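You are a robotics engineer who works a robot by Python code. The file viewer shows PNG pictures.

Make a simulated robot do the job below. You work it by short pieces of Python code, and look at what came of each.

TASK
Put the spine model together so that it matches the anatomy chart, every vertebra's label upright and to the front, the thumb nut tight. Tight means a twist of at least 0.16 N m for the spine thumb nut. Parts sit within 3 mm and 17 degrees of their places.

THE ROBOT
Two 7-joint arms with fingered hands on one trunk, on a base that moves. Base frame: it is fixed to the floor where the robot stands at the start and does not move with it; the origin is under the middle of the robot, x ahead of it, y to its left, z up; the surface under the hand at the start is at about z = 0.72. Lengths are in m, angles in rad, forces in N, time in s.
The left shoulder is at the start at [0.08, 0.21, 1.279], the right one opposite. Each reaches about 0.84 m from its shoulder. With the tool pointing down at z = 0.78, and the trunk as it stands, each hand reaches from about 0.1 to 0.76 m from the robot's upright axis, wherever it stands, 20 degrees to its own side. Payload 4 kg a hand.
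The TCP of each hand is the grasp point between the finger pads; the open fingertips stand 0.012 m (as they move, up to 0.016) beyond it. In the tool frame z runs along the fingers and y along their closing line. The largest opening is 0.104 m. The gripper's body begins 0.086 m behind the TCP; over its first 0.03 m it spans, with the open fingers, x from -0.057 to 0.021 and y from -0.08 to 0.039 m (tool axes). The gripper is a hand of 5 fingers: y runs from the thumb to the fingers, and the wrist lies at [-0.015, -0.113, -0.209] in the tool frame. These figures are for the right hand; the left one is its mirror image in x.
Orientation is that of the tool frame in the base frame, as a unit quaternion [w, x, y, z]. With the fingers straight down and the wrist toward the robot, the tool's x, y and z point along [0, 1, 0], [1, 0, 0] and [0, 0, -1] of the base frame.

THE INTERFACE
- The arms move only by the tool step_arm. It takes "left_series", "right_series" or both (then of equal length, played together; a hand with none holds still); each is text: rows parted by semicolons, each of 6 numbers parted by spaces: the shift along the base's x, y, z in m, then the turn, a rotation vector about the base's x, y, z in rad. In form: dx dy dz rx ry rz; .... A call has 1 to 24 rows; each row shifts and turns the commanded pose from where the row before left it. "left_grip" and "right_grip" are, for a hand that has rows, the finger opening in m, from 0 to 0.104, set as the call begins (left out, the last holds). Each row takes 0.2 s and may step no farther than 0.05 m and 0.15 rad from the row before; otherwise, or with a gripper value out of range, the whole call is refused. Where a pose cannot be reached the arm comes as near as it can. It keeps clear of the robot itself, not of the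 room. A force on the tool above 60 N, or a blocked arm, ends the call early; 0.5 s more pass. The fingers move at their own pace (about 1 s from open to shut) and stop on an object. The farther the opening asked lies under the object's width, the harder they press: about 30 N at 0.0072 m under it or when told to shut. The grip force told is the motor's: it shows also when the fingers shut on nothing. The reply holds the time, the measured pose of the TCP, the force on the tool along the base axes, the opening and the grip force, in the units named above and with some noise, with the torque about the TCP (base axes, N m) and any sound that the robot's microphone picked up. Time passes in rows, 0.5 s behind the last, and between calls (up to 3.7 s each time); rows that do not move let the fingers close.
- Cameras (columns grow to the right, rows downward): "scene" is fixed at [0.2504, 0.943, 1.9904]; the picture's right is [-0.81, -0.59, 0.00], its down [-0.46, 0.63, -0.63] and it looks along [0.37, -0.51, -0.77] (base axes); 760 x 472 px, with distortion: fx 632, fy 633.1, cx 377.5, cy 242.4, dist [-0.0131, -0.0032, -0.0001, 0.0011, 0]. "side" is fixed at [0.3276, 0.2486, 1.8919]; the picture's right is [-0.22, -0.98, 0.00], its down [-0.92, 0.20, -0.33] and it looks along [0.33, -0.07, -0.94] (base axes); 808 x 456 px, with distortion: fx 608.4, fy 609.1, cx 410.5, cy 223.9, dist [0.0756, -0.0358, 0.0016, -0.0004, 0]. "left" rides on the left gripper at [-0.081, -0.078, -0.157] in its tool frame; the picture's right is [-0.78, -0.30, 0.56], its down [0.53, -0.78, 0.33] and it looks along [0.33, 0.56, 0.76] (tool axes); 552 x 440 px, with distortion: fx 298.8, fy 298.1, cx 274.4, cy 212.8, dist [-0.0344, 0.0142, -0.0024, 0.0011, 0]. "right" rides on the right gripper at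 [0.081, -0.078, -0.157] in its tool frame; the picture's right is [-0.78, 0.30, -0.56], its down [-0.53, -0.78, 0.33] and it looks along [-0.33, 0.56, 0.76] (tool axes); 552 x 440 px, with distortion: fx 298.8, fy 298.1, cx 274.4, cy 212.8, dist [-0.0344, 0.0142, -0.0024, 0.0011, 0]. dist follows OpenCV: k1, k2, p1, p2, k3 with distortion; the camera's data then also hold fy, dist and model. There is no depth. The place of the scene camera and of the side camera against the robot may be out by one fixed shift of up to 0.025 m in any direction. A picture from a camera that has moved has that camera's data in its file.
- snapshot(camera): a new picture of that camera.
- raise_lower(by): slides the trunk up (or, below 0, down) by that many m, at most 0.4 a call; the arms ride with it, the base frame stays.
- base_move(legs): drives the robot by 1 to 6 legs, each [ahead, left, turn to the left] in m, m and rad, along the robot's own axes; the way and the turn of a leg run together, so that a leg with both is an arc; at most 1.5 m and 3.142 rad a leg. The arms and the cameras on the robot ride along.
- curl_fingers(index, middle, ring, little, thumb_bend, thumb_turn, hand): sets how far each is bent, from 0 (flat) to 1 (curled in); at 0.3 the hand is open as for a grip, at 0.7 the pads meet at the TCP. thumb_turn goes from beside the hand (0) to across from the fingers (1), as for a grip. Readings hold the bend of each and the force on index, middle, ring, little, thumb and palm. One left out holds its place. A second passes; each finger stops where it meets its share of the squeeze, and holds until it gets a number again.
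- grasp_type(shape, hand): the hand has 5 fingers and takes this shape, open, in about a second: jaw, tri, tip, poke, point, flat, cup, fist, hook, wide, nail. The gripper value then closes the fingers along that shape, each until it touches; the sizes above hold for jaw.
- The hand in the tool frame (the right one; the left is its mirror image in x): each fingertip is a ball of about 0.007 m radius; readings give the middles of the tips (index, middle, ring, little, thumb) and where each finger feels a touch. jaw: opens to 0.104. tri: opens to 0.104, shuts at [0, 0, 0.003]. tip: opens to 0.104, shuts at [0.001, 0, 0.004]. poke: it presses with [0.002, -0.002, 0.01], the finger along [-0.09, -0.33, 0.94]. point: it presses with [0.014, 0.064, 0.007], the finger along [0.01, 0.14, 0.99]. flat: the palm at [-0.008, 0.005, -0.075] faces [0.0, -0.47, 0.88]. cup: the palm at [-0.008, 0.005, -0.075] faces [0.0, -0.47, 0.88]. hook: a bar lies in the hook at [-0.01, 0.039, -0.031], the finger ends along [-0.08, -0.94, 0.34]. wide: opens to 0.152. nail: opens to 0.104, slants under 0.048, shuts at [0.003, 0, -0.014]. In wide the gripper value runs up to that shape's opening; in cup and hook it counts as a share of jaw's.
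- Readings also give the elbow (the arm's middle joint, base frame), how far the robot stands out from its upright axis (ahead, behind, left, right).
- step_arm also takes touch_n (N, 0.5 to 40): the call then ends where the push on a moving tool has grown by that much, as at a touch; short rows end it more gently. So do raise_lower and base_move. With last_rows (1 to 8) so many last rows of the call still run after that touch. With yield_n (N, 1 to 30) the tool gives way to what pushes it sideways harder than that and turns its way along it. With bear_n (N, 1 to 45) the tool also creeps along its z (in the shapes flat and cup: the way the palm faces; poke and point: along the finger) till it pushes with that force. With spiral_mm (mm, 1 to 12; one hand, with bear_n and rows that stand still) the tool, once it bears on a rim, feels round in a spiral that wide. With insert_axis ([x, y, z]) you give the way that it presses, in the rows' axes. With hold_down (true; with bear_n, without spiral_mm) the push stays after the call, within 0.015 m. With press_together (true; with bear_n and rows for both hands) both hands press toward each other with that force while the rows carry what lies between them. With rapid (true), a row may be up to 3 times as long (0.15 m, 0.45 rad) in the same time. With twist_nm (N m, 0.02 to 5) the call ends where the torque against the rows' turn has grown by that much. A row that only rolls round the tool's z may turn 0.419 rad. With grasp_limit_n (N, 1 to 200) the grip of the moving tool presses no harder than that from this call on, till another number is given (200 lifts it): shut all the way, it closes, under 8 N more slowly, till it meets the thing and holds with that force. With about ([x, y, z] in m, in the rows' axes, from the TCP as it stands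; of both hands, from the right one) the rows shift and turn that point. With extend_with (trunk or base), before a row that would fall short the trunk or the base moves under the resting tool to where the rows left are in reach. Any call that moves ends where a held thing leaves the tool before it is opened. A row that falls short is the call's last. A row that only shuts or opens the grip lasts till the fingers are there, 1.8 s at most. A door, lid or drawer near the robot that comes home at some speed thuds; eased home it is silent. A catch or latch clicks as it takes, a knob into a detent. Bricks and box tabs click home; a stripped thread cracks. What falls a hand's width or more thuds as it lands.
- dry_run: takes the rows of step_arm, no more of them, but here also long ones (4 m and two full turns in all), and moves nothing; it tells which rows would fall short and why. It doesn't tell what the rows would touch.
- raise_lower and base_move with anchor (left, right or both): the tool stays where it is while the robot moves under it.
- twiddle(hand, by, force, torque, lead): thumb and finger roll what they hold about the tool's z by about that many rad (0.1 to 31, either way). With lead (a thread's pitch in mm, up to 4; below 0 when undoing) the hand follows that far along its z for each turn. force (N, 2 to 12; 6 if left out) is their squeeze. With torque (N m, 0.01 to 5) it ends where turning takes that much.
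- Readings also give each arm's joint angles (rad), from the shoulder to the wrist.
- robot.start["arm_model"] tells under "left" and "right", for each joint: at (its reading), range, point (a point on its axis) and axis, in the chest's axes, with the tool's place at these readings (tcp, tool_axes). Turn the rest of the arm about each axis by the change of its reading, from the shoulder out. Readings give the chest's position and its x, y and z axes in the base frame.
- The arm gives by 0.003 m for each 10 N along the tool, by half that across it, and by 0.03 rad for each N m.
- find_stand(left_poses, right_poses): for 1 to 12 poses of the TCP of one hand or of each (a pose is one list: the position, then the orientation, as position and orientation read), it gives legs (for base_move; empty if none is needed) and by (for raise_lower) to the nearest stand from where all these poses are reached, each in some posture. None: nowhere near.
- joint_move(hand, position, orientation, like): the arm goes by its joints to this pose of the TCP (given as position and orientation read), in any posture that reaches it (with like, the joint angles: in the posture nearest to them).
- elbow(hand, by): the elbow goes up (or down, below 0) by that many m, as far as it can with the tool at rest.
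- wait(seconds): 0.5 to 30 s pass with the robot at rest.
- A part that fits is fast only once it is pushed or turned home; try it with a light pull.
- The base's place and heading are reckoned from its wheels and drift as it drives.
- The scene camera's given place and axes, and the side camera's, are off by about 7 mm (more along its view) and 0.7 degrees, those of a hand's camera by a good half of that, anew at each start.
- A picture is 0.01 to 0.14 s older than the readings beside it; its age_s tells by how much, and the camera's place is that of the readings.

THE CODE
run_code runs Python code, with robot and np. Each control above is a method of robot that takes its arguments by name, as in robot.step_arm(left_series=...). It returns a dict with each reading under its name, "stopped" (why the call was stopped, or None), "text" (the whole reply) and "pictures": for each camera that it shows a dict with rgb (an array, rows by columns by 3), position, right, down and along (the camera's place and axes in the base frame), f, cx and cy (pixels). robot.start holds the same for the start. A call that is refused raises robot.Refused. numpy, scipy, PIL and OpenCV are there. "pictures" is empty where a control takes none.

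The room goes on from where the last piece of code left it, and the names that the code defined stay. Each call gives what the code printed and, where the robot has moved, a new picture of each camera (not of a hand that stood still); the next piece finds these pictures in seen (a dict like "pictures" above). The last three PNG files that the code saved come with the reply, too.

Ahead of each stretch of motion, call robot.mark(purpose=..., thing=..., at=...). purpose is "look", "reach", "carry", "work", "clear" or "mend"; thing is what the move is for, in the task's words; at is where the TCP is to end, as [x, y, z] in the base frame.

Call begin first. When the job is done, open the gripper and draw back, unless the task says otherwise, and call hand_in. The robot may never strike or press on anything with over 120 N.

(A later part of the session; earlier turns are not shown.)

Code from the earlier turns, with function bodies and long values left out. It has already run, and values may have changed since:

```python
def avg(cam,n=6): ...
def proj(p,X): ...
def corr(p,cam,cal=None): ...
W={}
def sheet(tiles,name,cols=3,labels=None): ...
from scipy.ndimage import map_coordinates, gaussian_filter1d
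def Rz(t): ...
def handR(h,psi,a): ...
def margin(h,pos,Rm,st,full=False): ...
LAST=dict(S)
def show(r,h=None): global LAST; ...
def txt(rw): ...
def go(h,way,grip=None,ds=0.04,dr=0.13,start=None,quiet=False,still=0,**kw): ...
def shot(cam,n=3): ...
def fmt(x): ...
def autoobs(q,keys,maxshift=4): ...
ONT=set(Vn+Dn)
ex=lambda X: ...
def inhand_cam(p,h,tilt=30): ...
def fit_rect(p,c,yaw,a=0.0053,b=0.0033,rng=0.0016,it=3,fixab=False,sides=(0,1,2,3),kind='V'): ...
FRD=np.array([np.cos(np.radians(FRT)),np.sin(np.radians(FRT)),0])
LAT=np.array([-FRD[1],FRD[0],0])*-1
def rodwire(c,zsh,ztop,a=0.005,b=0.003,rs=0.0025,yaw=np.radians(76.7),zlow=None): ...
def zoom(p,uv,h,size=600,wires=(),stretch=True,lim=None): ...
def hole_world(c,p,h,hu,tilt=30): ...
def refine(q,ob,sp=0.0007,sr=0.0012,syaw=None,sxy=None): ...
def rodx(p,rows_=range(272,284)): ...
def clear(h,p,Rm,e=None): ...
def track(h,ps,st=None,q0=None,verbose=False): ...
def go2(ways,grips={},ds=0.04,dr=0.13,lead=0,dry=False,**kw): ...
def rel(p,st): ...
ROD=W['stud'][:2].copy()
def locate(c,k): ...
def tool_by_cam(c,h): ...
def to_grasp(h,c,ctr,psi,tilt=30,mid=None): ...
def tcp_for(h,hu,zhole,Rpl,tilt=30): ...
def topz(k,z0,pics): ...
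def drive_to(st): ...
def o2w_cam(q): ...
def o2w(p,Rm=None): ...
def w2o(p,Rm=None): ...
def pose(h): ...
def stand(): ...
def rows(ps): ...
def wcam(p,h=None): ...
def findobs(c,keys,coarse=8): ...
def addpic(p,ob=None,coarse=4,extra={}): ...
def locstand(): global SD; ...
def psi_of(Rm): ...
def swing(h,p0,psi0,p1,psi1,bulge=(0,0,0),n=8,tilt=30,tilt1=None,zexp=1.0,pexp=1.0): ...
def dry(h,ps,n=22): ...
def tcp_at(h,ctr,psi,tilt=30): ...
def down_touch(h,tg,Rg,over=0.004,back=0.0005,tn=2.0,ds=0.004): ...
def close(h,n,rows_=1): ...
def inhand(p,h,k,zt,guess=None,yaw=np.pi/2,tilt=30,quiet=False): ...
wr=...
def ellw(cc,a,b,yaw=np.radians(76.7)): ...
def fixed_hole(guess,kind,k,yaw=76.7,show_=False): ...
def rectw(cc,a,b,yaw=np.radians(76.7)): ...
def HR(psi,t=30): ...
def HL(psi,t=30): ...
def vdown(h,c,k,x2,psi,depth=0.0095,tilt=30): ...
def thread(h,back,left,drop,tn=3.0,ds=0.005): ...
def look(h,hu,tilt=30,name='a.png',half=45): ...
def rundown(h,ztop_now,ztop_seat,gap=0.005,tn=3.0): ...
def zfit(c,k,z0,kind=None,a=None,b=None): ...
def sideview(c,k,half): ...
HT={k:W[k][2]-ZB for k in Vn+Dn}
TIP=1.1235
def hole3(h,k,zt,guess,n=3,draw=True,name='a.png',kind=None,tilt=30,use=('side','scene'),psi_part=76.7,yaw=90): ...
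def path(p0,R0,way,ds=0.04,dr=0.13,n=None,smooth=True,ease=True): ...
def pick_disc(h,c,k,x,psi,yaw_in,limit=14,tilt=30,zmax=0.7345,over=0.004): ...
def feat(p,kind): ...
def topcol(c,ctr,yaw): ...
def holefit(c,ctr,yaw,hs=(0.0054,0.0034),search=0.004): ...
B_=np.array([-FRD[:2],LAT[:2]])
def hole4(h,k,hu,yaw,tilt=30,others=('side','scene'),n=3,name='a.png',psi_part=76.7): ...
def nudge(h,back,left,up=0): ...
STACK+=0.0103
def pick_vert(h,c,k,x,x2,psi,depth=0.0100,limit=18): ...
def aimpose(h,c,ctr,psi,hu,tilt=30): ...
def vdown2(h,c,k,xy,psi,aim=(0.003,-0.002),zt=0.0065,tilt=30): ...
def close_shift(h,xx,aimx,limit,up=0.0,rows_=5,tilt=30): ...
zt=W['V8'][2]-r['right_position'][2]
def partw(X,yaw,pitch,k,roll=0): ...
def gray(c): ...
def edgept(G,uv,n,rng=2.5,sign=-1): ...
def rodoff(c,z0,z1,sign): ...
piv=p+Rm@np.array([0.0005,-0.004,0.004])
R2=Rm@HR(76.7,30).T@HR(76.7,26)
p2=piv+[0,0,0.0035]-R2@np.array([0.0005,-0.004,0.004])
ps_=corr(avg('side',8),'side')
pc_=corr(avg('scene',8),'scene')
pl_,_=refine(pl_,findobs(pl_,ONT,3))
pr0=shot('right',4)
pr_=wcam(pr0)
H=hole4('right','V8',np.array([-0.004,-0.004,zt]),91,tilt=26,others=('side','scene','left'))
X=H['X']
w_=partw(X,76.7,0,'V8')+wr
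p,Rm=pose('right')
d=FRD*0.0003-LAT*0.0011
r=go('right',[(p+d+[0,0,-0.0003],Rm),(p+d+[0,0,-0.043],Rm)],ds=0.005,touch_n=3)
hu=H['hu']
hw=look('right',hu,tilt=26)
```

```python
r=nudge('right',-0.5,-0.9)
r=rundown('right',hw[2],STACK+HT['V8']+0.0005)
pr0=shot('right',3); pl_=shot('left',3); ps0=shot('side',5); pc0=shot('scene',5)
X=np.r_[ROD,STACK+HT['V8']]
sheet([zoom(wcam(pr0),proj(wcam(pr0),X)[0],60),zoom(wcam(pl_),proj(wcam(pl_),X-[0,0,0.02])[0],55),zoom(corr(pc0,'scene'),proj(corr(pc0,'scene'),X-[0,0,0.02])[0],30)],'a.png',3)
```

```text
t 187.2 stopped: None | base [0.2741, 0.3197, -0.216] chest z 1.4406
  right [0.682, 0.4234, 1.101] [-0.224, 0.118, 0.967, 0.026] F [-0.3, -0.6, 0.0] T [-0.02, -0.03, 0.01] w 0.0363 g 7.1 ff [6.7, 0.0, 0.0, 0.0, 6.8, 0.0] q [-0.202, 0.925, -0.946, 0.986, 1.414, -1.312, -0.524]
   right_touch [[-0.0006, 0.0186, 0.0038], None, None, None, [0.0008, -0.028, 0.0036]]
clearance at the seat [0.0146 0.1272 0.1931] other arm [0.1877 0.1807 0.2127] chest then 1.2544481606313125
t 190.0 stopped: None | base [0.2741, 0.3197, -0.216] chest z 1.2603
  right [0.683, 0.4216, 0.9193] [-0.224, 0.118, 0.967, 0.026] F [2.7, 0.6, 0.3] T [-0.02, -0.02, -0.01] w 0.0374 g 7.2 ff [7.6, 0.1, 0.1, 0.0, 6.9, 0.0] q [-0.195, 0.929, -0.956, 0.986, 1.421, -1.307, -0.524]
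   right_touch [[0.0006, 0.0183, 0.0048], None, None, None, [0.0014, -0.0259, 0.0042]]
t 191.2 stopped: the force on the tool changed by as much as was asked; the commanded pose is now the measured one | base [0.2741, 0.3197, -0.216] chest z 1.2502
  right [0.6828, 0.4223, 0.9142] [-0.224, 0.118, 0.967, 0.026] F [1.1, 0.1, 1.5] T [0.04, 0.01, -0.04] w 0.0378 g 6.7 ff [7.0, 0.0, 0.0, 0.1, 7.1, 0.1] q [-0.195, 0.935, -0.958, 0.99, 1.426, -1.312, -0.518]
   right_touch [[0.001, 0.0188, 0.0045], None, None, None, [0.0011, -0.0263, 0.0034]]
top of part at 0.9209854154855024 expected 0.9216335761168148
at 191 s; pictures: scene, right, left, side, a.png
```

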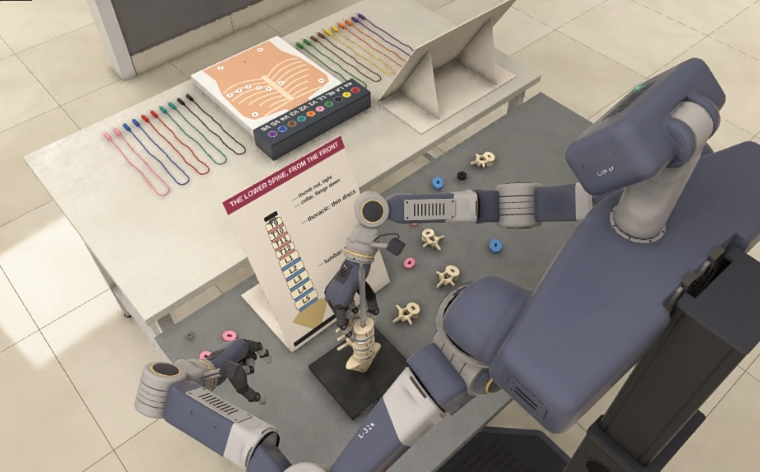

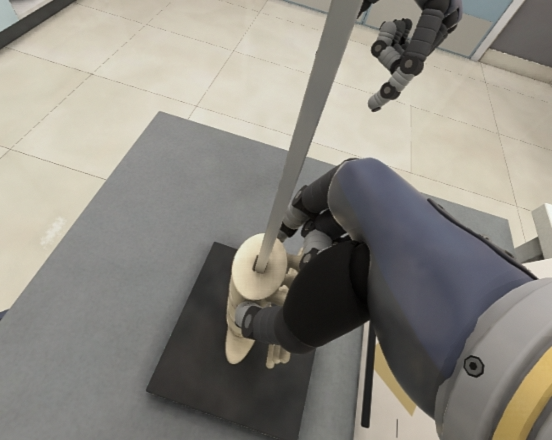

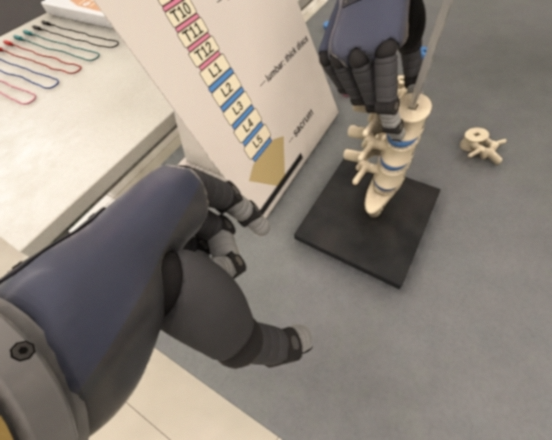

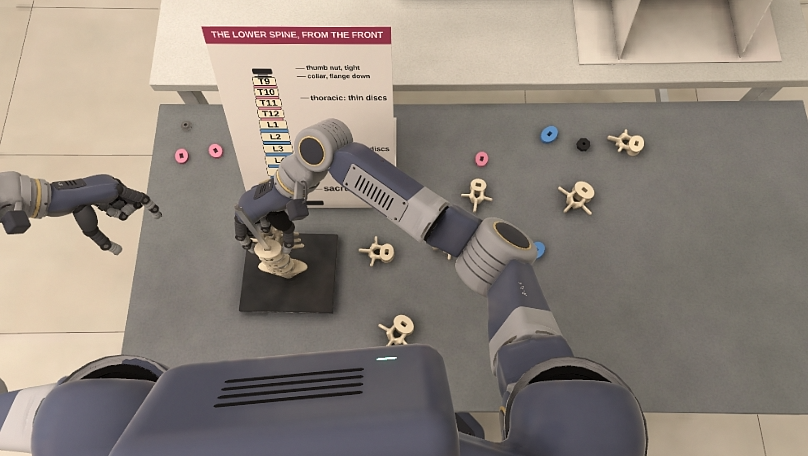

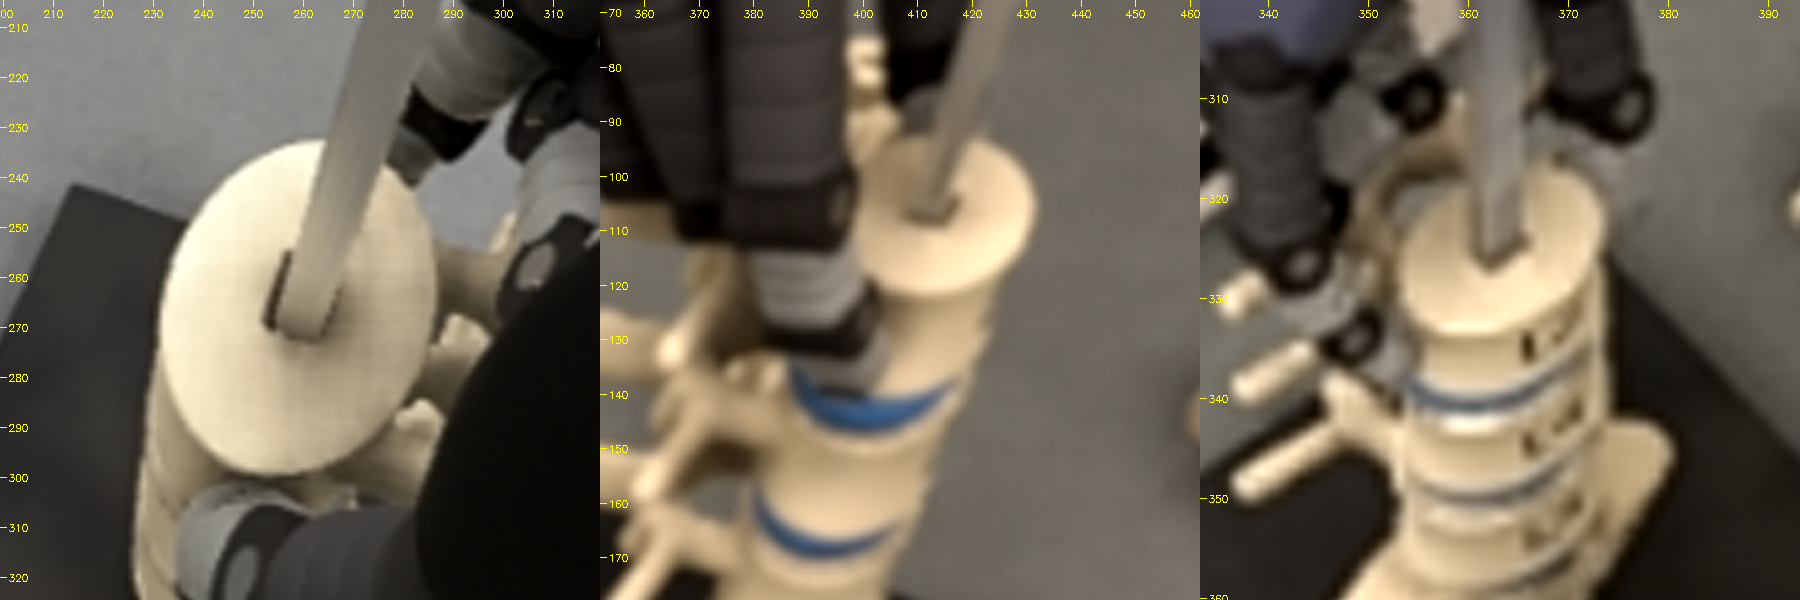

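```python
STACK=0.8962+HT['V8']; h='right'; st=stand(); print(st)
p0,R0=pose(h); pB,RB=tcp_at(h,np.r_[W['B4'][:2],0.7304],30); ph=pB+[0,0,0.028]
for z in (1.2,1.25,1.3): print(z,margin(h,pB,RB,(*st[:3],z),True))
way=[(p0+[0,0,0.016]-FRD*0.003,R0),(p0+[0,0,0.032]-FRD*0.022,R0),(p0+[0,0,0.038]-FRD*0.032-LAT*0.03,R0),(p0+[0,0,0.038]-FRD*0.026-LAT*0.085,HR(73,27)),(np.array([0.665,0.22,0.935]),HR(62,29)),(np.array([0.645,0.08,0.875]),HR(47)),(np.array([0.632,-0.03,0.80]),HR(35)),(ph,RB)]
ps=path(p0,R0,way,0.035,0.13); print(len(ps),track(h,ps[1:],verbose=True)); print(dry(h,ps))
```

```text
(np.float64(0.27301177538561133), np.float64(0.31935449209780886), np.float64(-0.2212973682405395), 1.2502)
1.2 (np.float64(0.6400125963442129), array([ 1.1621,  1.0283, -1.8235,  0.89  ,  2.1657, -1.1431, -1.1207]), array([ 0.3333, -0.1614,  1.0494]))
1.25 (np.float64(0.4173158742560106), array([ 1.0476,  0.9574, -1.8541,  0.6673,  2.2697, -1.1336, -1.2822]), array([ 0.3595, -0.1459,  1.0819]))
1.3 (np.float64(0.06849513553264841), array([ 0.8407,  0.8749, -1.88  ,  0.3185,  2.4713, -1.1846, -1.4865]), array([ 0.4014, -0.1166,  1.1123]))
[0.685 0.419 0.923] [-0.21  0.96 -0.95  0.96  1.44 -1.33 -0.52] [0.54 0.08 1.07] [0.019 0.127 0.201]
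[0.695 0.412 0.937] [-0.2   1.   -0.93  0.95  1.45 -1.36 -0.52] [0.55 0.08 1.08] [0.028 0.123 0.215]
[0.702 0.39  0.948] [-0.15  1.01 -0.93  0.97  1.46 -1.41 -0.53] [0.55 0.06 1.08] [0.024 0.118 0.227]
[0.698 0.36  0.952] [-0.05  0.98 -0.95  1.06  1.47 -1.44 -0.51] [0.54 0.04 1.07] [0.025 0.118 0.23 ]
[0.689 0.329 0.951] [ 0.07  0.94 -0.99  1.17  1.48 -1.46 -0.49] [0.52 0.01 1.06] [0.042 0.12  0.229]
[0.681 0.297 0.947] [ 0.21  0.89 -1.03  1.26  1.48 -1.46 -0.47] [ 0.5  -0.01  1.05] [0.07  0.127 0.225]
[0.674 0.265 0.942] [ 0.34  0.86 -1.07  1.33  1.48 -1.47 -0.46] [ 0.48 -0.03  1.05] [0.101 0.139 0.22 ]
[0.668 0.233 0.936] [ 0.46  0.83 -1.11  1.38  1.48 -1.48 -0.47] [ 0.46 -0.05  1.04] [0.133 0.136 0.214]
[0.663 0.202 0.927] [ 0.58  0.8  -1.15  1.41  1.48 -1.49 -0.49] [ 0.44 -0.07  1.03] [0.165 0.13  0.204]
[0.658 0.172 0.914] [ 0.7   0.77 -1.19  1.42  1.48 -1.49 -0.53] [ 0.41 -0.08  1.03] [0.197 0.129 0.192]
[0.654 0.142 0.902] [ 0.8   0.75 -1.21  1.41  1.47 -1.49 -0.57] [ 0.39 -0.08  1.02] [0.229 0.134 0.179]
[0.65  0.112 0.889] [ 0.9   0.73 -1.23  1.39  1.47 -1.5  -0.62] [ 0.37 -0.09  1.02] [0.261 0.145 0.166]
[0.645 0.082 0.874] [ 0.98  0.71 -1.24  1.36  1.46 -1.5  -0.67] [ 0.36 -0.09  1.02] [0.292 0.151 0.152]
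[0.642 0.054 0.857] [ 1.04  0.7  -1.24  1.3   1.46 -1.5  -0.74] [ 0.34 -0.09  1.02] [0.322 0.161 0.135]
[0.639 0.027 0.839] [ 1.08  0.69 -1.23  1.23  1.45 -1.49 -0.81] [ 0.33 -0.09  1.01] [0.351 0.175 0.117]
[ 0.636 -0.     0.82 ] [ 1.11  0.68 -1.21  1.15  1.44 -1.48 -0.88] [ 0.33 -0.09  1.01] [0.38  0.192 0.098]
[ 0.633 -0.027  0.801] [ 1.12  0.68 -1.17  1.05  1.44 -1.47 -0.95] [ 0.33 -0.08  1.01] [0.409 0.212 0.079]
[ 0.63  -0.052  0.78 ] [ 1.1   0.69 -1.12  0.92  1.44 -1.45 -1.03] [ 0.33 -0.08  1.01] [0.436 0.232 0.058]
[ 0.629 -0.067  0.767] [ 1.08  0.69 -1.09  0.84  1.44 -1.43 -1.09] [ 0.34 -0.09  1.01] [0.452 0.245 0.045]
[ 0.628 -0.073  0.762] [ 1.07  0.7  -1.07  0.8   1.44 -1.43 -1.11] [ 0.34 -0.09  1.01] [0.459 0.25  0.039]
21 ('margin 0.51 jump 0.13', array([ 1.07,  0.7 , -1.07,  0.8 ,  1.44, -1.43, -1.11]), 'rod,chart,table', array([0.019, 0.118, 0.039]))
every row is in reach
at 191 s; pictures: scene, side
```

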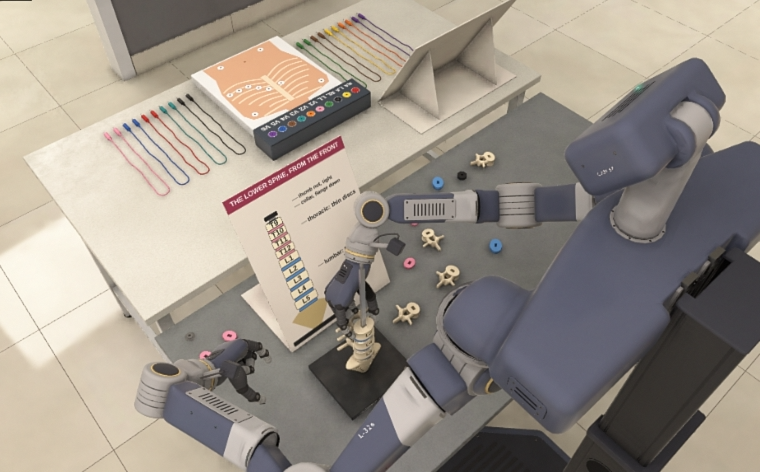

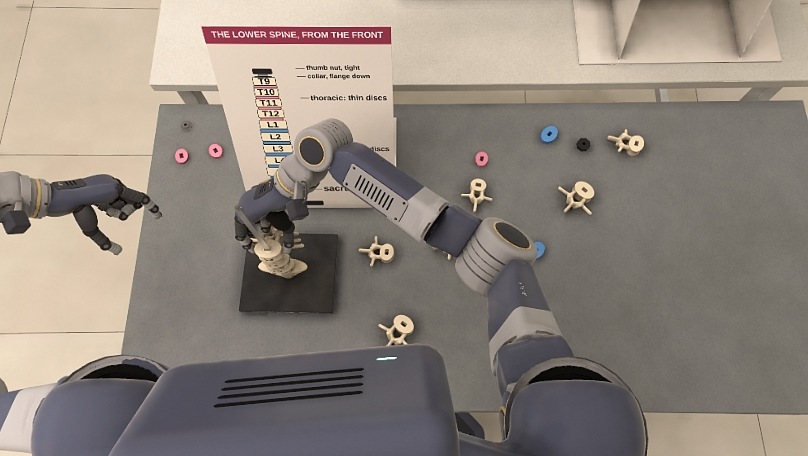

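```python
def run(h,ps,grip=None,lead=0,**kw):
    rw=[np.zeros(6)]*lead+rows(ps)
    for i in range(0,len(rw),24):
        a={h+'_series':txt(rw[i:i+24])}
        if grip is not None and i==0: a[h+'_grip']=grip
        r=robot.step_arm(**a,**kw)
        if r['stopped']: break
    show(r,h); return r
robot.mark(purpose='clear',thing='vertebra L3',at=[float(v) for v in ps[6][0]])
r=run(h,ps[:7],grip=0.056,lead=2)
if not r['stopped']:
    robot.mark(purpose='reach',thing='thick blue disc',at=[float(v) for v in pB])
    r=run(h,ps[6:])
    p_=shot(h,3); print(addpic(p_).keys()); c=locstand(); x,x2=locate(c,'B4')
    ps0=shot('side',5); pc0=shot('scene',5); topz('V8',STACK,[ps0,pc0])
    sheet([zoom(c,proj(c,W['B4'])[0],50),zoom(corr(pc0,'scene'),proj(corr(pc0,'scene'),np.r_[ROD,0.88])[0],35)],'a.png',2)
```

```text
t 194.1 stopped: None | base [0.2741, 0.3197, -0.216] chest z 1.2519
  right [0.68, 0.2984, 0.9481] [-0.236, 0.168, 0.956, 0.042] F [0.3, 0.6, -0.1] T [0.03, 0.04, 0.03] w 0.0572 g 0.0 ff [0.0, 0.1, 0.1, 0.0, 0.0, 0.0] q [0.187, 0.843, -0.953, 1.285, 1.412, -1.511, -0.469]
t 198.1 stopped: None | base [0.2741, 0.3197, -0.216] chest z 1.2522
  right [0.6328, -0.0723, 0.7608] [-0.223, 0.48, 0.839, 0.128] F [0.2, 0.1, 0.6] T [-0.01, 0.01, 0.0] w 0.0572 g 0.0 ff [0.1, 0.0, 0.1, 0.1, 0.0, 0.0] q [0.993, 0.634, -0.82, 0.787, 1.26, -1.499, -1.143]
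dict_keys(['V2', 'P3', 'B3', 'P4', 'V3', 'V4', 'B4'])
drift [-0.0005 -0.0024 -0.0057] last pic [-0.0001  0.0004 -0.0001  0.0003 -0.0001 -0.0017] ['V2', 'P3', 'B3', 'P4', 'V3', 'V4', 'B4'] rms 0.54
B4 hole (0.6254 -0.0735) 10.8 x 6.9 yaw -59.7 | ell (0.6251 -0.0736) 42.3 x 30.5 yaw -59.1 map [ 0.6249 -0.0733  0.7279]
side (0.6770 0.4171) 45.4 x 33.0 yaw 76.5 0.17
scene (0.6762 0.4171) 45.8 x 33.5 yaw 77.4 0.09
top [0.6766 0.4171 0.9211] [array([0.06, 0.21]), array([-0.14, -0.11])]
at 198 s; pictures: scene, right, side, a.png
```

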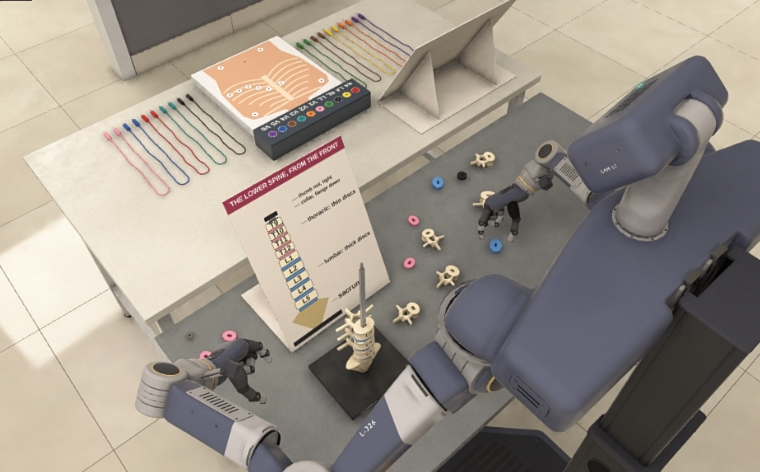

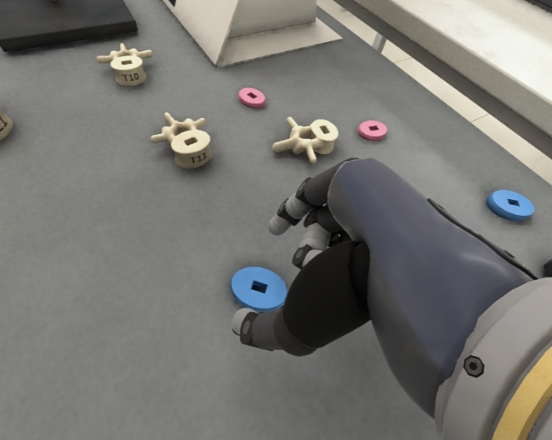

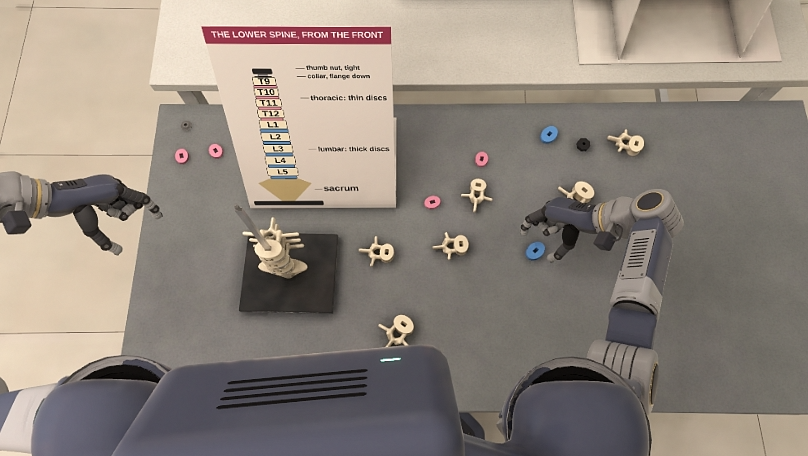

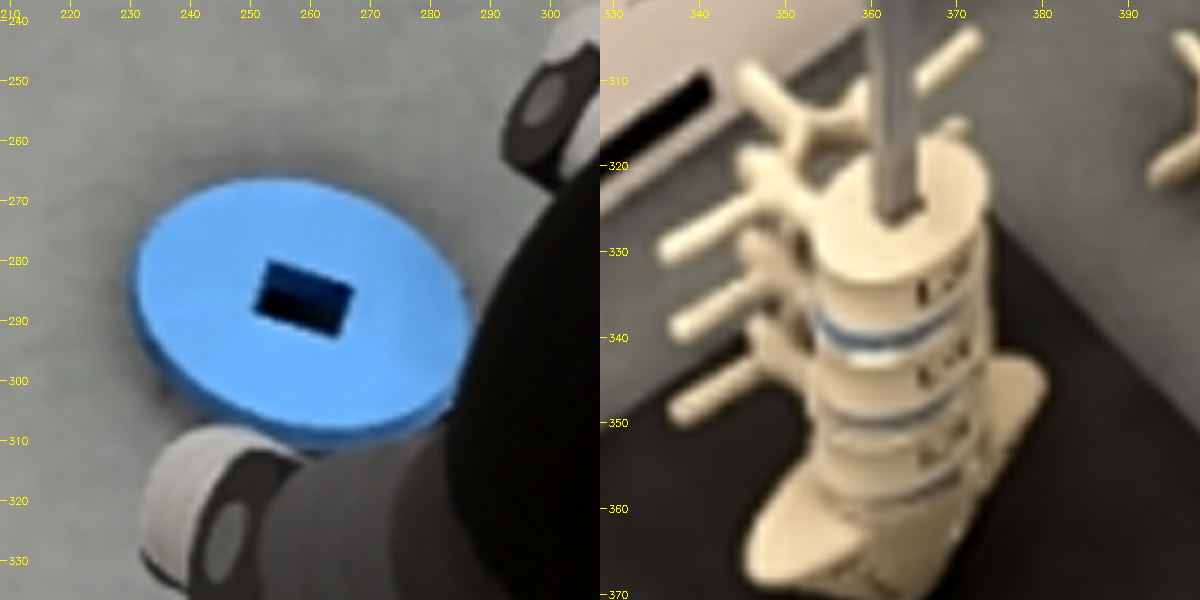

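```python
STACK=0.9211
G=pick_disc('right',c,'B4',(x+x2)/2,30.5,0,limit=8)
print(G and (G['hu'],G['yaw']))
```

```text
t 200.4 stopped: stopped in row 9 (right hand): the force on the tool changed by as much as was asked; the commanded pose now lies on the row's line, as far along as the tool got | base [0.2741, 0.3197, -0.216] chest z 1.2534
  right [0.6299, -0.0697, 0.7337] [-0.228, 0.478, 0.838, 0.129] F [0.5, 0.2, 0.4] T [0.01, -0.03, 0.05] w 0.0569 g 0.0 ff [0.0, 0.0, 0.0, 0.0, 0.0, 0.1] q [0.935, 0.644, -0.801, 0.653, 1.278, -1.45, -1.232]
in hand: hole (0.0008 -0.0021) 11.0 x 7.0 yaw 0.5 | ell (0.0006 -0.0023) 42.0 x 30.5 yaw 1.8 (42.5 x 30.6)
NOT CLOSED
None
at 200 s; pictures: scene, right, side, a.png
```

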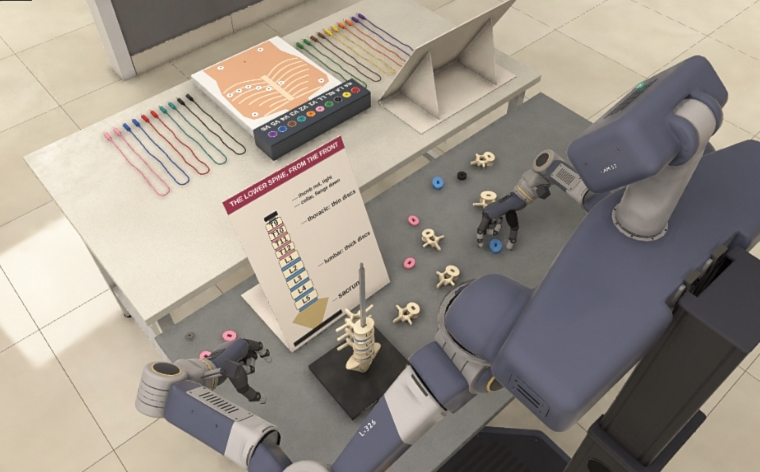

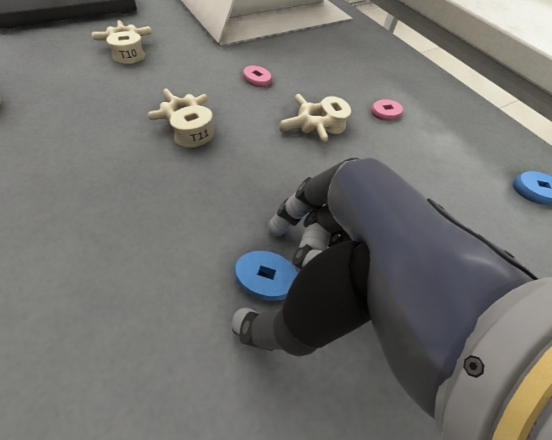

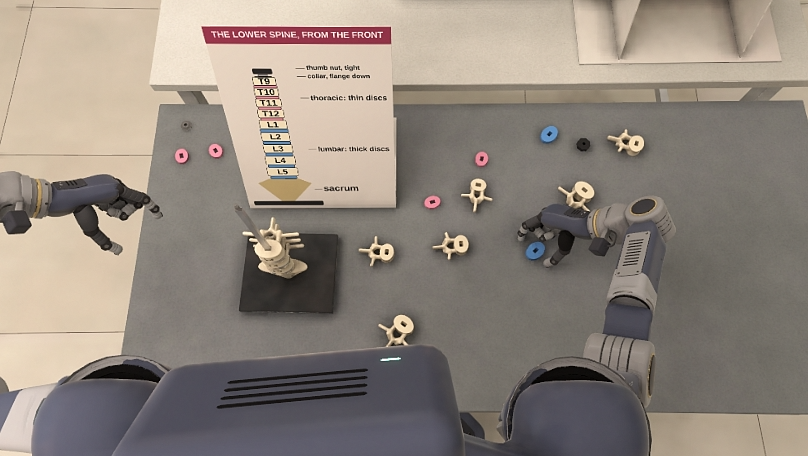

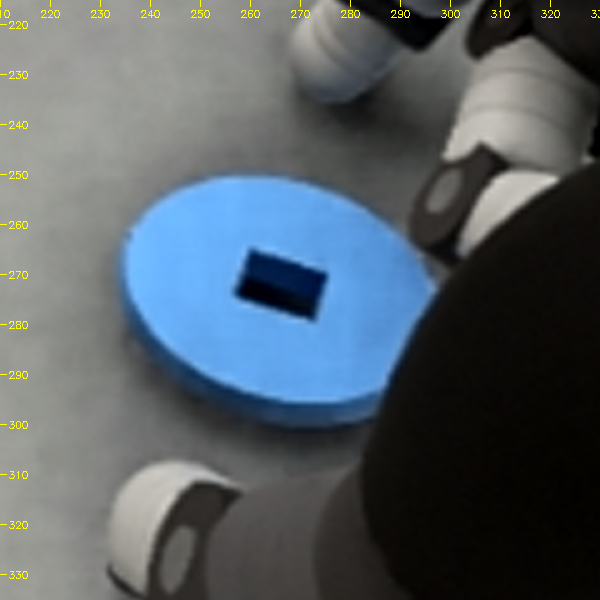

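```python
r=close_shift('right',[0.0003],0.0022,7.5,up=0.0,rows_=7)
zt=W['B4'][2]-0.7328; pb_=shot('right',3); x,x2=inhand(pb_,'right','B4',zt,yaw=0); print(r['right_fingertips'][0],r['right_fingertips'][4])
sheet([zoom(pb_,(270,275),55)],'a.png',1)
```

```text
t 202.5 stopped: None | base [0.2741, 0.3197, -0.216] chest z 1.2534
  right [0.633, -0.0728, 0.7328] [-0.228, 0.478, 0.838, 0.129] F [0.9, -0.1, 2.0] T [0.03, -0.02, 0.02] w 0.026 g 3.4 ff [4.7, 0.1, 0.0, 0.1, 3.8, 0.0] q [0.923, 0.656, -0.796, 0.627, 1.286, -1.449, -1.243]
   right_touch [[-0.0019, 0.0138, 0.006], None, None, None, [0.0001, -0.0189, 0.0039]]
in hand: hole (-0.0022 -0.0030) 11.0 x 7.0 yaw -1.2 | ell (-0.0024 -0.0031) 42.2 x 30.5 yaw 0.5 (42.5 x 30.6)
[-0.0008, 0.0176, 0.0041] [0.0, -0.0252, 0.0035]
at 202 s; pictures: scene, right, side, a.png
```

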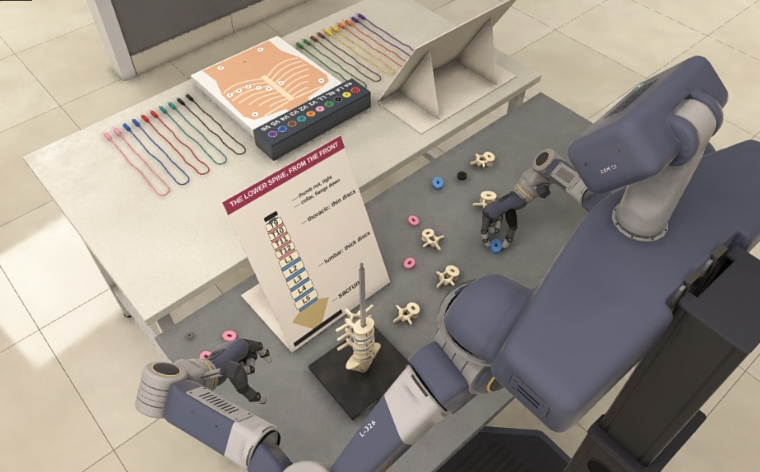

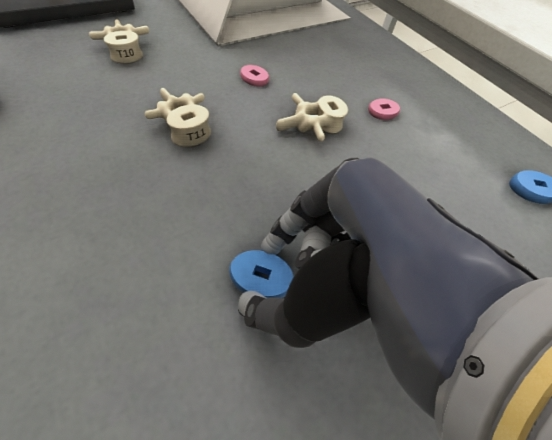

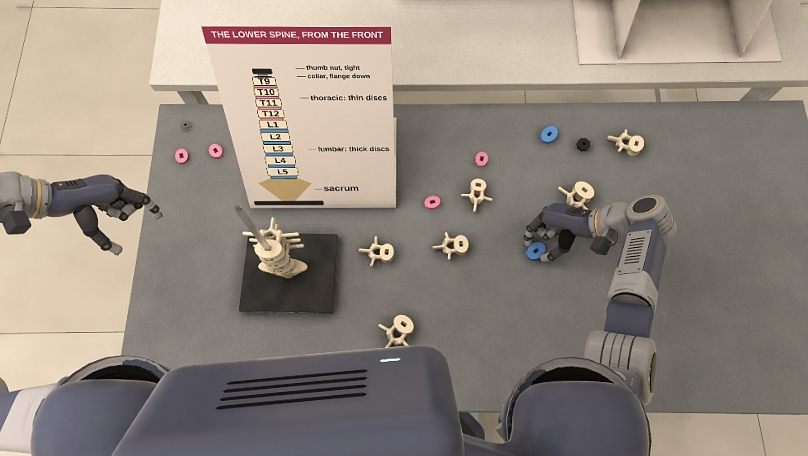

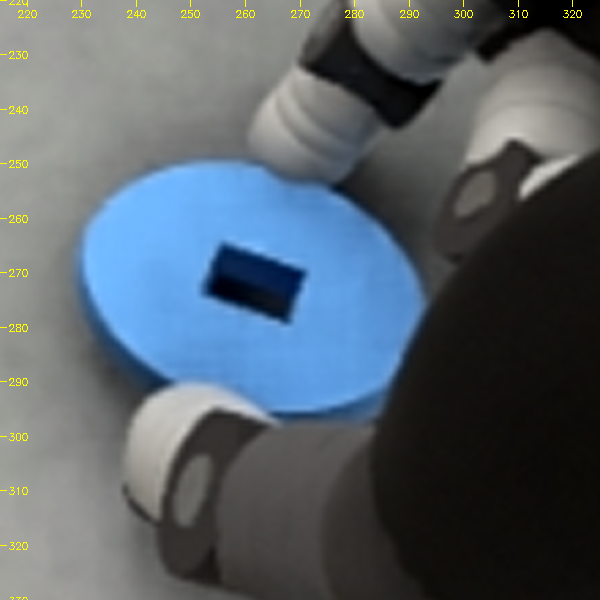

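```python
h='right'; k='B4'; hu=np.array([-0.0023,-0.003,zt]); Rpl=HR(-13.3)
robot.mark(purpose='carry',thing='thick blue disc',at=[float(v) for v in tcp_for(h,hu,STACK+HT[k],Rpl)])
r=robot.raise_lower(by=0.02); show(r,h)
pc2=shot(h,3); x,x2=inhand(pc2,h,k,zt,yaw=0)
sheet([zoom(pb_,(270,275),55),zoom(pc2,(270,275),55)],'a.png',2)
pa,Ra=pose(h); pa=pa+[0,0,1.44-LAST['chest position'][2]]; pb=tcp_for(h,hu,TIP+0.006+HT[k],Rpl)
way2=swing(h,pa,psi_of(Ra),pb,-13.3,n=8,zexp=2.5,bulge=(0,0,0.008)); ps2=path(pa,Ra,way2,0.04,0.13); print(len(ps2),track(h,ps2[1:],(*stand()[:3],1.44)))
```

```text
t 203.4 stopped: None | base [0.2741, 0.3197, -0.216] chest z 1.2725
  right [0.6326, -0.0724, 0.7519] [-0.228, 0.478, 0.838, 0.129] F [0.0, -0.2, -0.4] T [-0.01, 0.0, 0.0] w 0.026 g 3.5 ff [3.5, 0.0, 0.0, 0.0, 3.6, 0.0] q [0.922, 0.656, -0.794, 0.627, 1.285, -1.449, -1.243]
   right_touch [[-0.0005, 0.0135, 0.0048], None, None, None, [0.0007, -0.0191, 0.0025]]
in hand: hole (-0.0021 -0.0031) 10.9 x 7.1 yaw -0.0 | ell (-0.0023 -0.0032) 42.2 x 30.4 yaw 0.4 (42.5 x 30.6)
18 ('margin 0.47 jump 0.27', array([-0.2 ,  0.54, -1.04,  1.76, -0.06, -1.41,  1.5 ]), 'rod,chart,table', array([0.033, 0.213, 0.205]))
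at 203 s; pictures: scene, right, left, side, a.png
```

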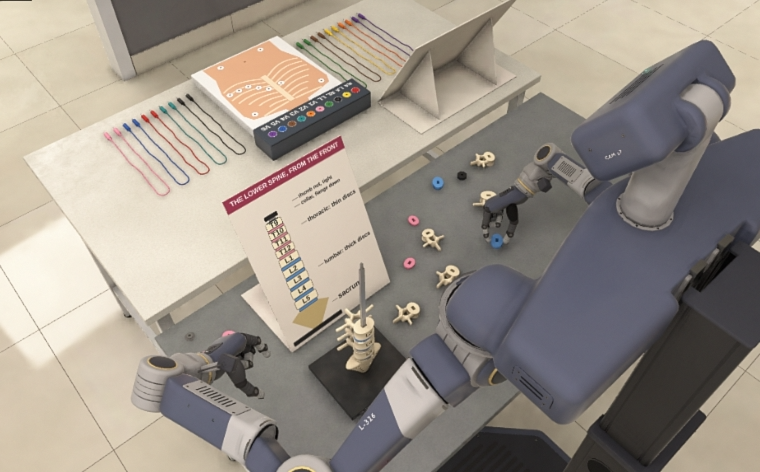

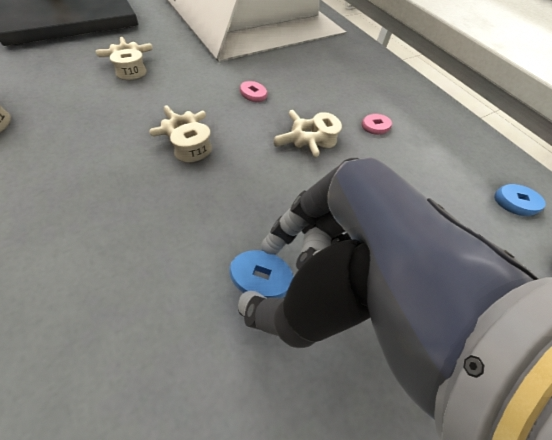

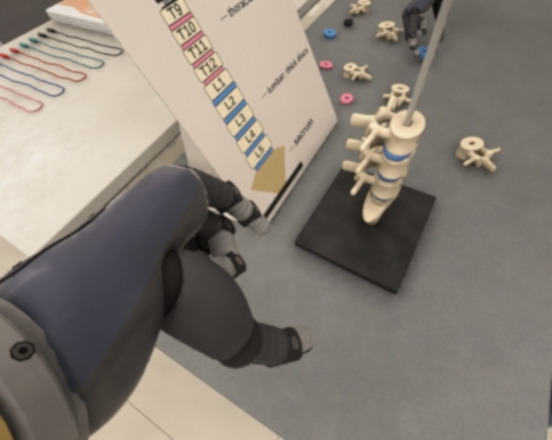

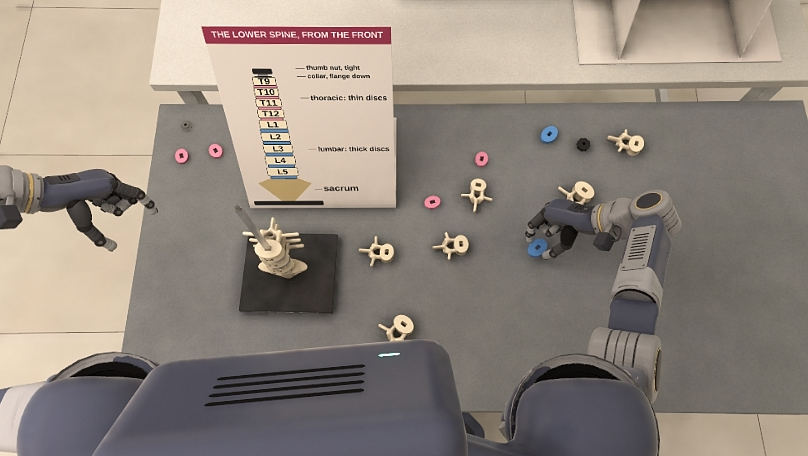

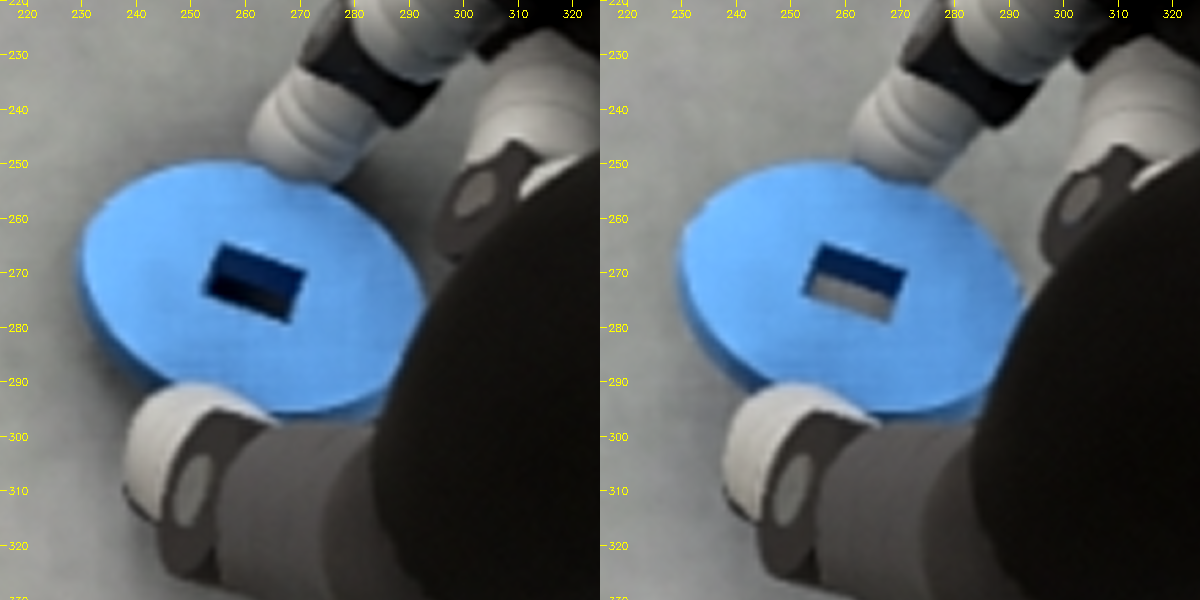

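```python
def carry(h,k,hu,psi_pl,yaw_in,tilt=30,tilt1=None,gap=0.006,bulge=(0,0,0.008),zexp=2.5,psi0=None,others=('side','scene','left'),chest=1.44,pexp=1.0):
    tilt1=tilt if tilt1 is None else tilt1
    if abs(chest-LAST['chest position'][2])>0.005:
        r=robot.raise_lower(by=float(chest-LAST['chest position'][2])); show(r,h)
        if r['stopped']: return None
    p_=shot(h,2); x,x2=inhand(p_,h,k,hu[2],yaw=np.radians(yaw_in),tilt=tilt); xx=(x+x2)/2
    if np.linalg.norm(xx[:2]-hu[:2])>0.0013: print('SHIFTED'); sheet([zoom(p_,(270,275),60)],'a.png',1); return None
    hu=np.r_[xx[:2],hu[2]]; ONT.discard(k)
    pa,Ra=pose(h); pb=tcp_for(h,hu,TIP+gap+HT[k],handR(h,psi_pl,tilt1),tilt1)
    r=go(h,swing(h,pa,psi_of(Ra) if psi0 is None else psi0,pb,psi_pl,n=10,zexp=zexp,bulge=bulge,tilt=tilt,tilt1=tilt1,pexp=pexp))
    if r['stopped']: return None
    return hole4(h,k,hu,yaw_in,tilt=tilt1,others=others)
H=carry('right','B4',hu,-13.3,0)
```

```text
t 206.1 stopped: None | base [0.2741, 0.3197, -0.216] chest z 1.4398
  right [0.6311, -0.0719, 0.9192] [-0.228, 0.478, 0.838, 0.129] F [-0.1, -0.4, 0.3] T [-0.03, -0.01, 0.06] w 0.0259 g 3.0 ff [3.8, 0.0, 0.1, 0.1, 3.7, 0.0] q [0.922, 0.658, -0.796, 0.625, 1.286, -1.449, -1.244]
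   right_touch [[-0.0007, 0.0132, 0.0038], None, None, None, [0.0002, -0.019, 0.0033]]
in hand: hole (-0.0017 -0.0031) 10.9 x 7.2 yaw 1.1 | ell (-0.0020 -0.0037) 42.0 x 31.7 yaw 3.5 (42.5 x 30.6)
t 210.5 stopped: None | base [0.2741, 0.3197, -0.216] chest z 1.4404
  right [0.6824, 0.4155, 1.1437] [-0.161, 0.755, 0.603, 0.202] F [-0.4, 0.7, -0.8] T [0.0, -0.04, 0.01] w 0.0257 g 3.9 ff [3.7, 0.0, 0.0, 0.0, 3.6, 0.0] q [-0.164, 0.545, -1.079, 1.772, -0.045, -1.407, 1.511]
   right_touch [[0.0002, 0.0127, 0.0043], None, None, None, [0.0004, -0.0191, 0.0035]]
in hand (-0.0020 -0.0031) 11.4 x 7.5 yaw -1.2 e0.06 | by hand cam: back,left [ 2.4 -1.6] z 1.1383 yaw off -1.1 ['V2', 'P1', 'P2']
    side [ 5.7 -3.9] score 3 e9.00
    scene [ 2.8 -0.8] score 75 e0.11
    left [ 3.3 -1.3] score 86 e0.05
ALL back,left [ 3.  -1.4] z 1.1379
at 211 s; pictures: scene, right, left, side
```

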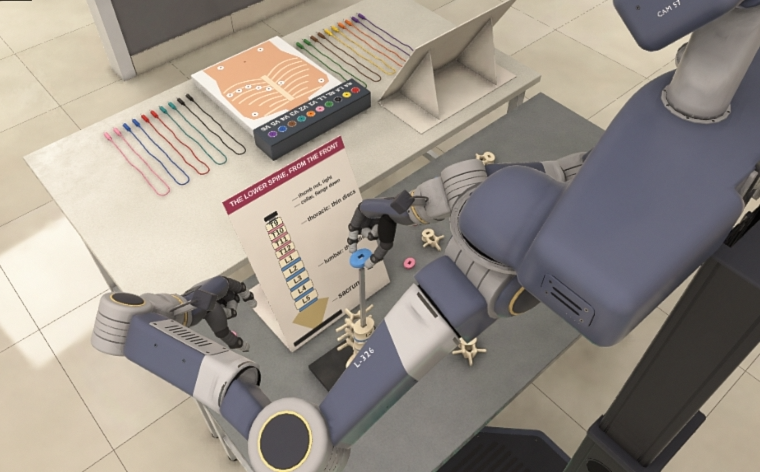

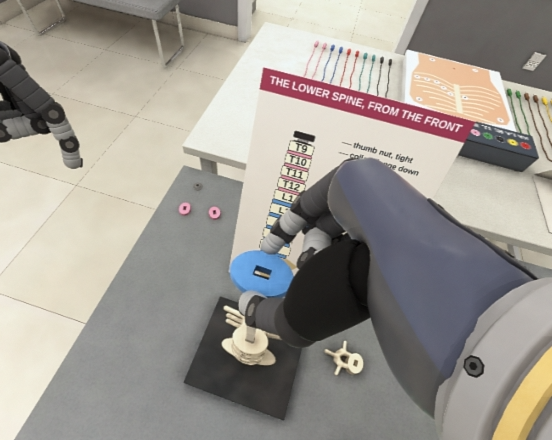

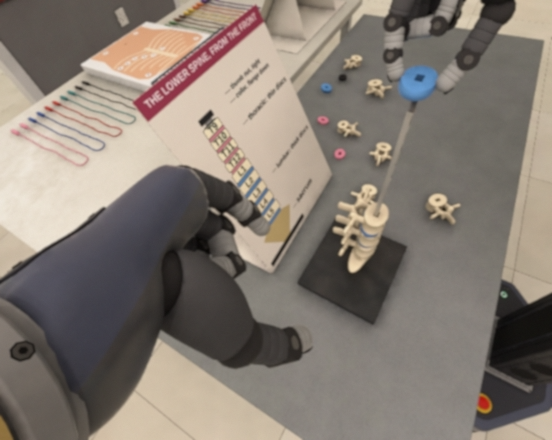

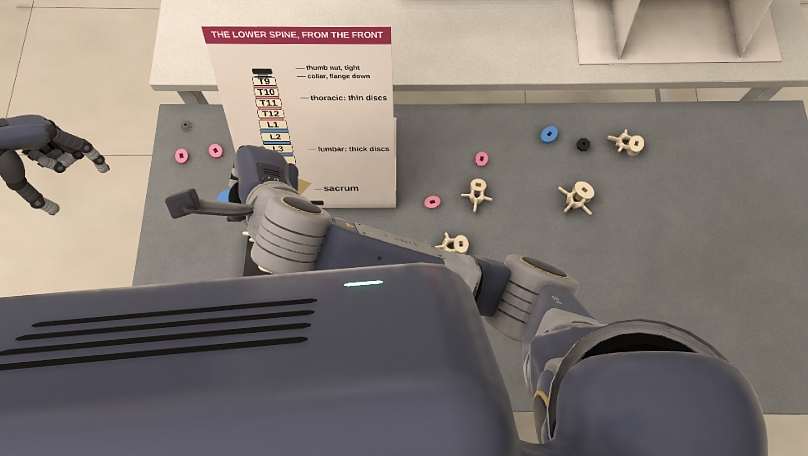

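```python
def align(h,H,dz=-0.002,tilt=30):
    p,Rm=pose(h); d=FRD*H['off'][0]/1000-LAT*H['off'][1]/1000
    return go(h,[(p+d+[0,0,dz],Rz(-np.radians(H['yaw']))@Rm if abs(H['yaw'])>2 else Rm)],ds=0.01)
r=align('right',H); H=hole4('right','B4',H['hu'],0,others=('scene','left'))
if abs(H['off'][0])<1.0 and abs(H['off'][1])<1.3:
    p,Rm=pose('right'); d=FRD*H['off'][0]/1000-LAT*H['off'][1]/1000
    r=go('right',[(p+d*0.7+[0,0,-0.001],Rm),(p+d*0.7+[0,0,-0.040],Rm)],ds=0.005,touch_n=2.5); print('down',p[2]-r['right_position'][2]); hw=look('right',H['hu'])
```

```text
t 211.2 stopped: None | base [0.2741, 0.3197, -0.216] chest z 1.4404
  right [0.6795, 0.4174, 1.1416] [-0.161, 0.755, 0.603, 0.201] F [0.2, 0.7, 0.0] T [-0.03, 0.02, 0.01] w 0.0257 g 3.4 ff [3.7, 0.0, 0.1, 0.0, 3.6, 0.0] q [-0.175, 0.541, -1.082, 1.768, -0.056, -1.407, 1.522]
   right_touch [[0.0002, 0.0129, 0.0043], None, None, None, [0.0003, -0.0184, 0.0042]]
in hand (-0.0020 -0.0031) 11.4 x 7.5 yaw -1.1 e0.07 | by hand cam: back,left [-0.7  0.2] z 1.1365 yaw off -1.0 ['V2', 'P1', 'P2']
    scene [-0.9  1.6] score 73 e0.13
    left [-0.3  1.5] score 87 e0.06
ALL back,left [-0.3  0.6] z 1.1357
t 213.8 stopped: stopped in row 9 (right hand): the force on the tool changed by as much as was asked; the commanded pose now lies on the row's line, as far along as the tool got | base [0.2741, 0.3197, -0.216] chest z 1.4406
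  right [0.68, 0.4189, 1.1018] [-0.161, 0.755, 0.603, 0.201] F [2.9, -0.6, -0.2] T [0.0, 0.01, 0.05] w 0.025 g 6.6 ff [7.7, 0.0, 0.1, 0.0, 5.3, 0.1] q [-0.14, 0.45, -1.117, 1.705, -0.127, -1.288, 1.525]
   right_touch [[-0.001, 0.0139, 0.004], None, None, None, [-0.0002, -0.017, 0.0027]]
down 0.03980000000000006
hole top [0.6759 0.4181 1.097 ] back,left mm [-1.2  0.8]
at 214 s; pictures: scene, right, side, a.png
```

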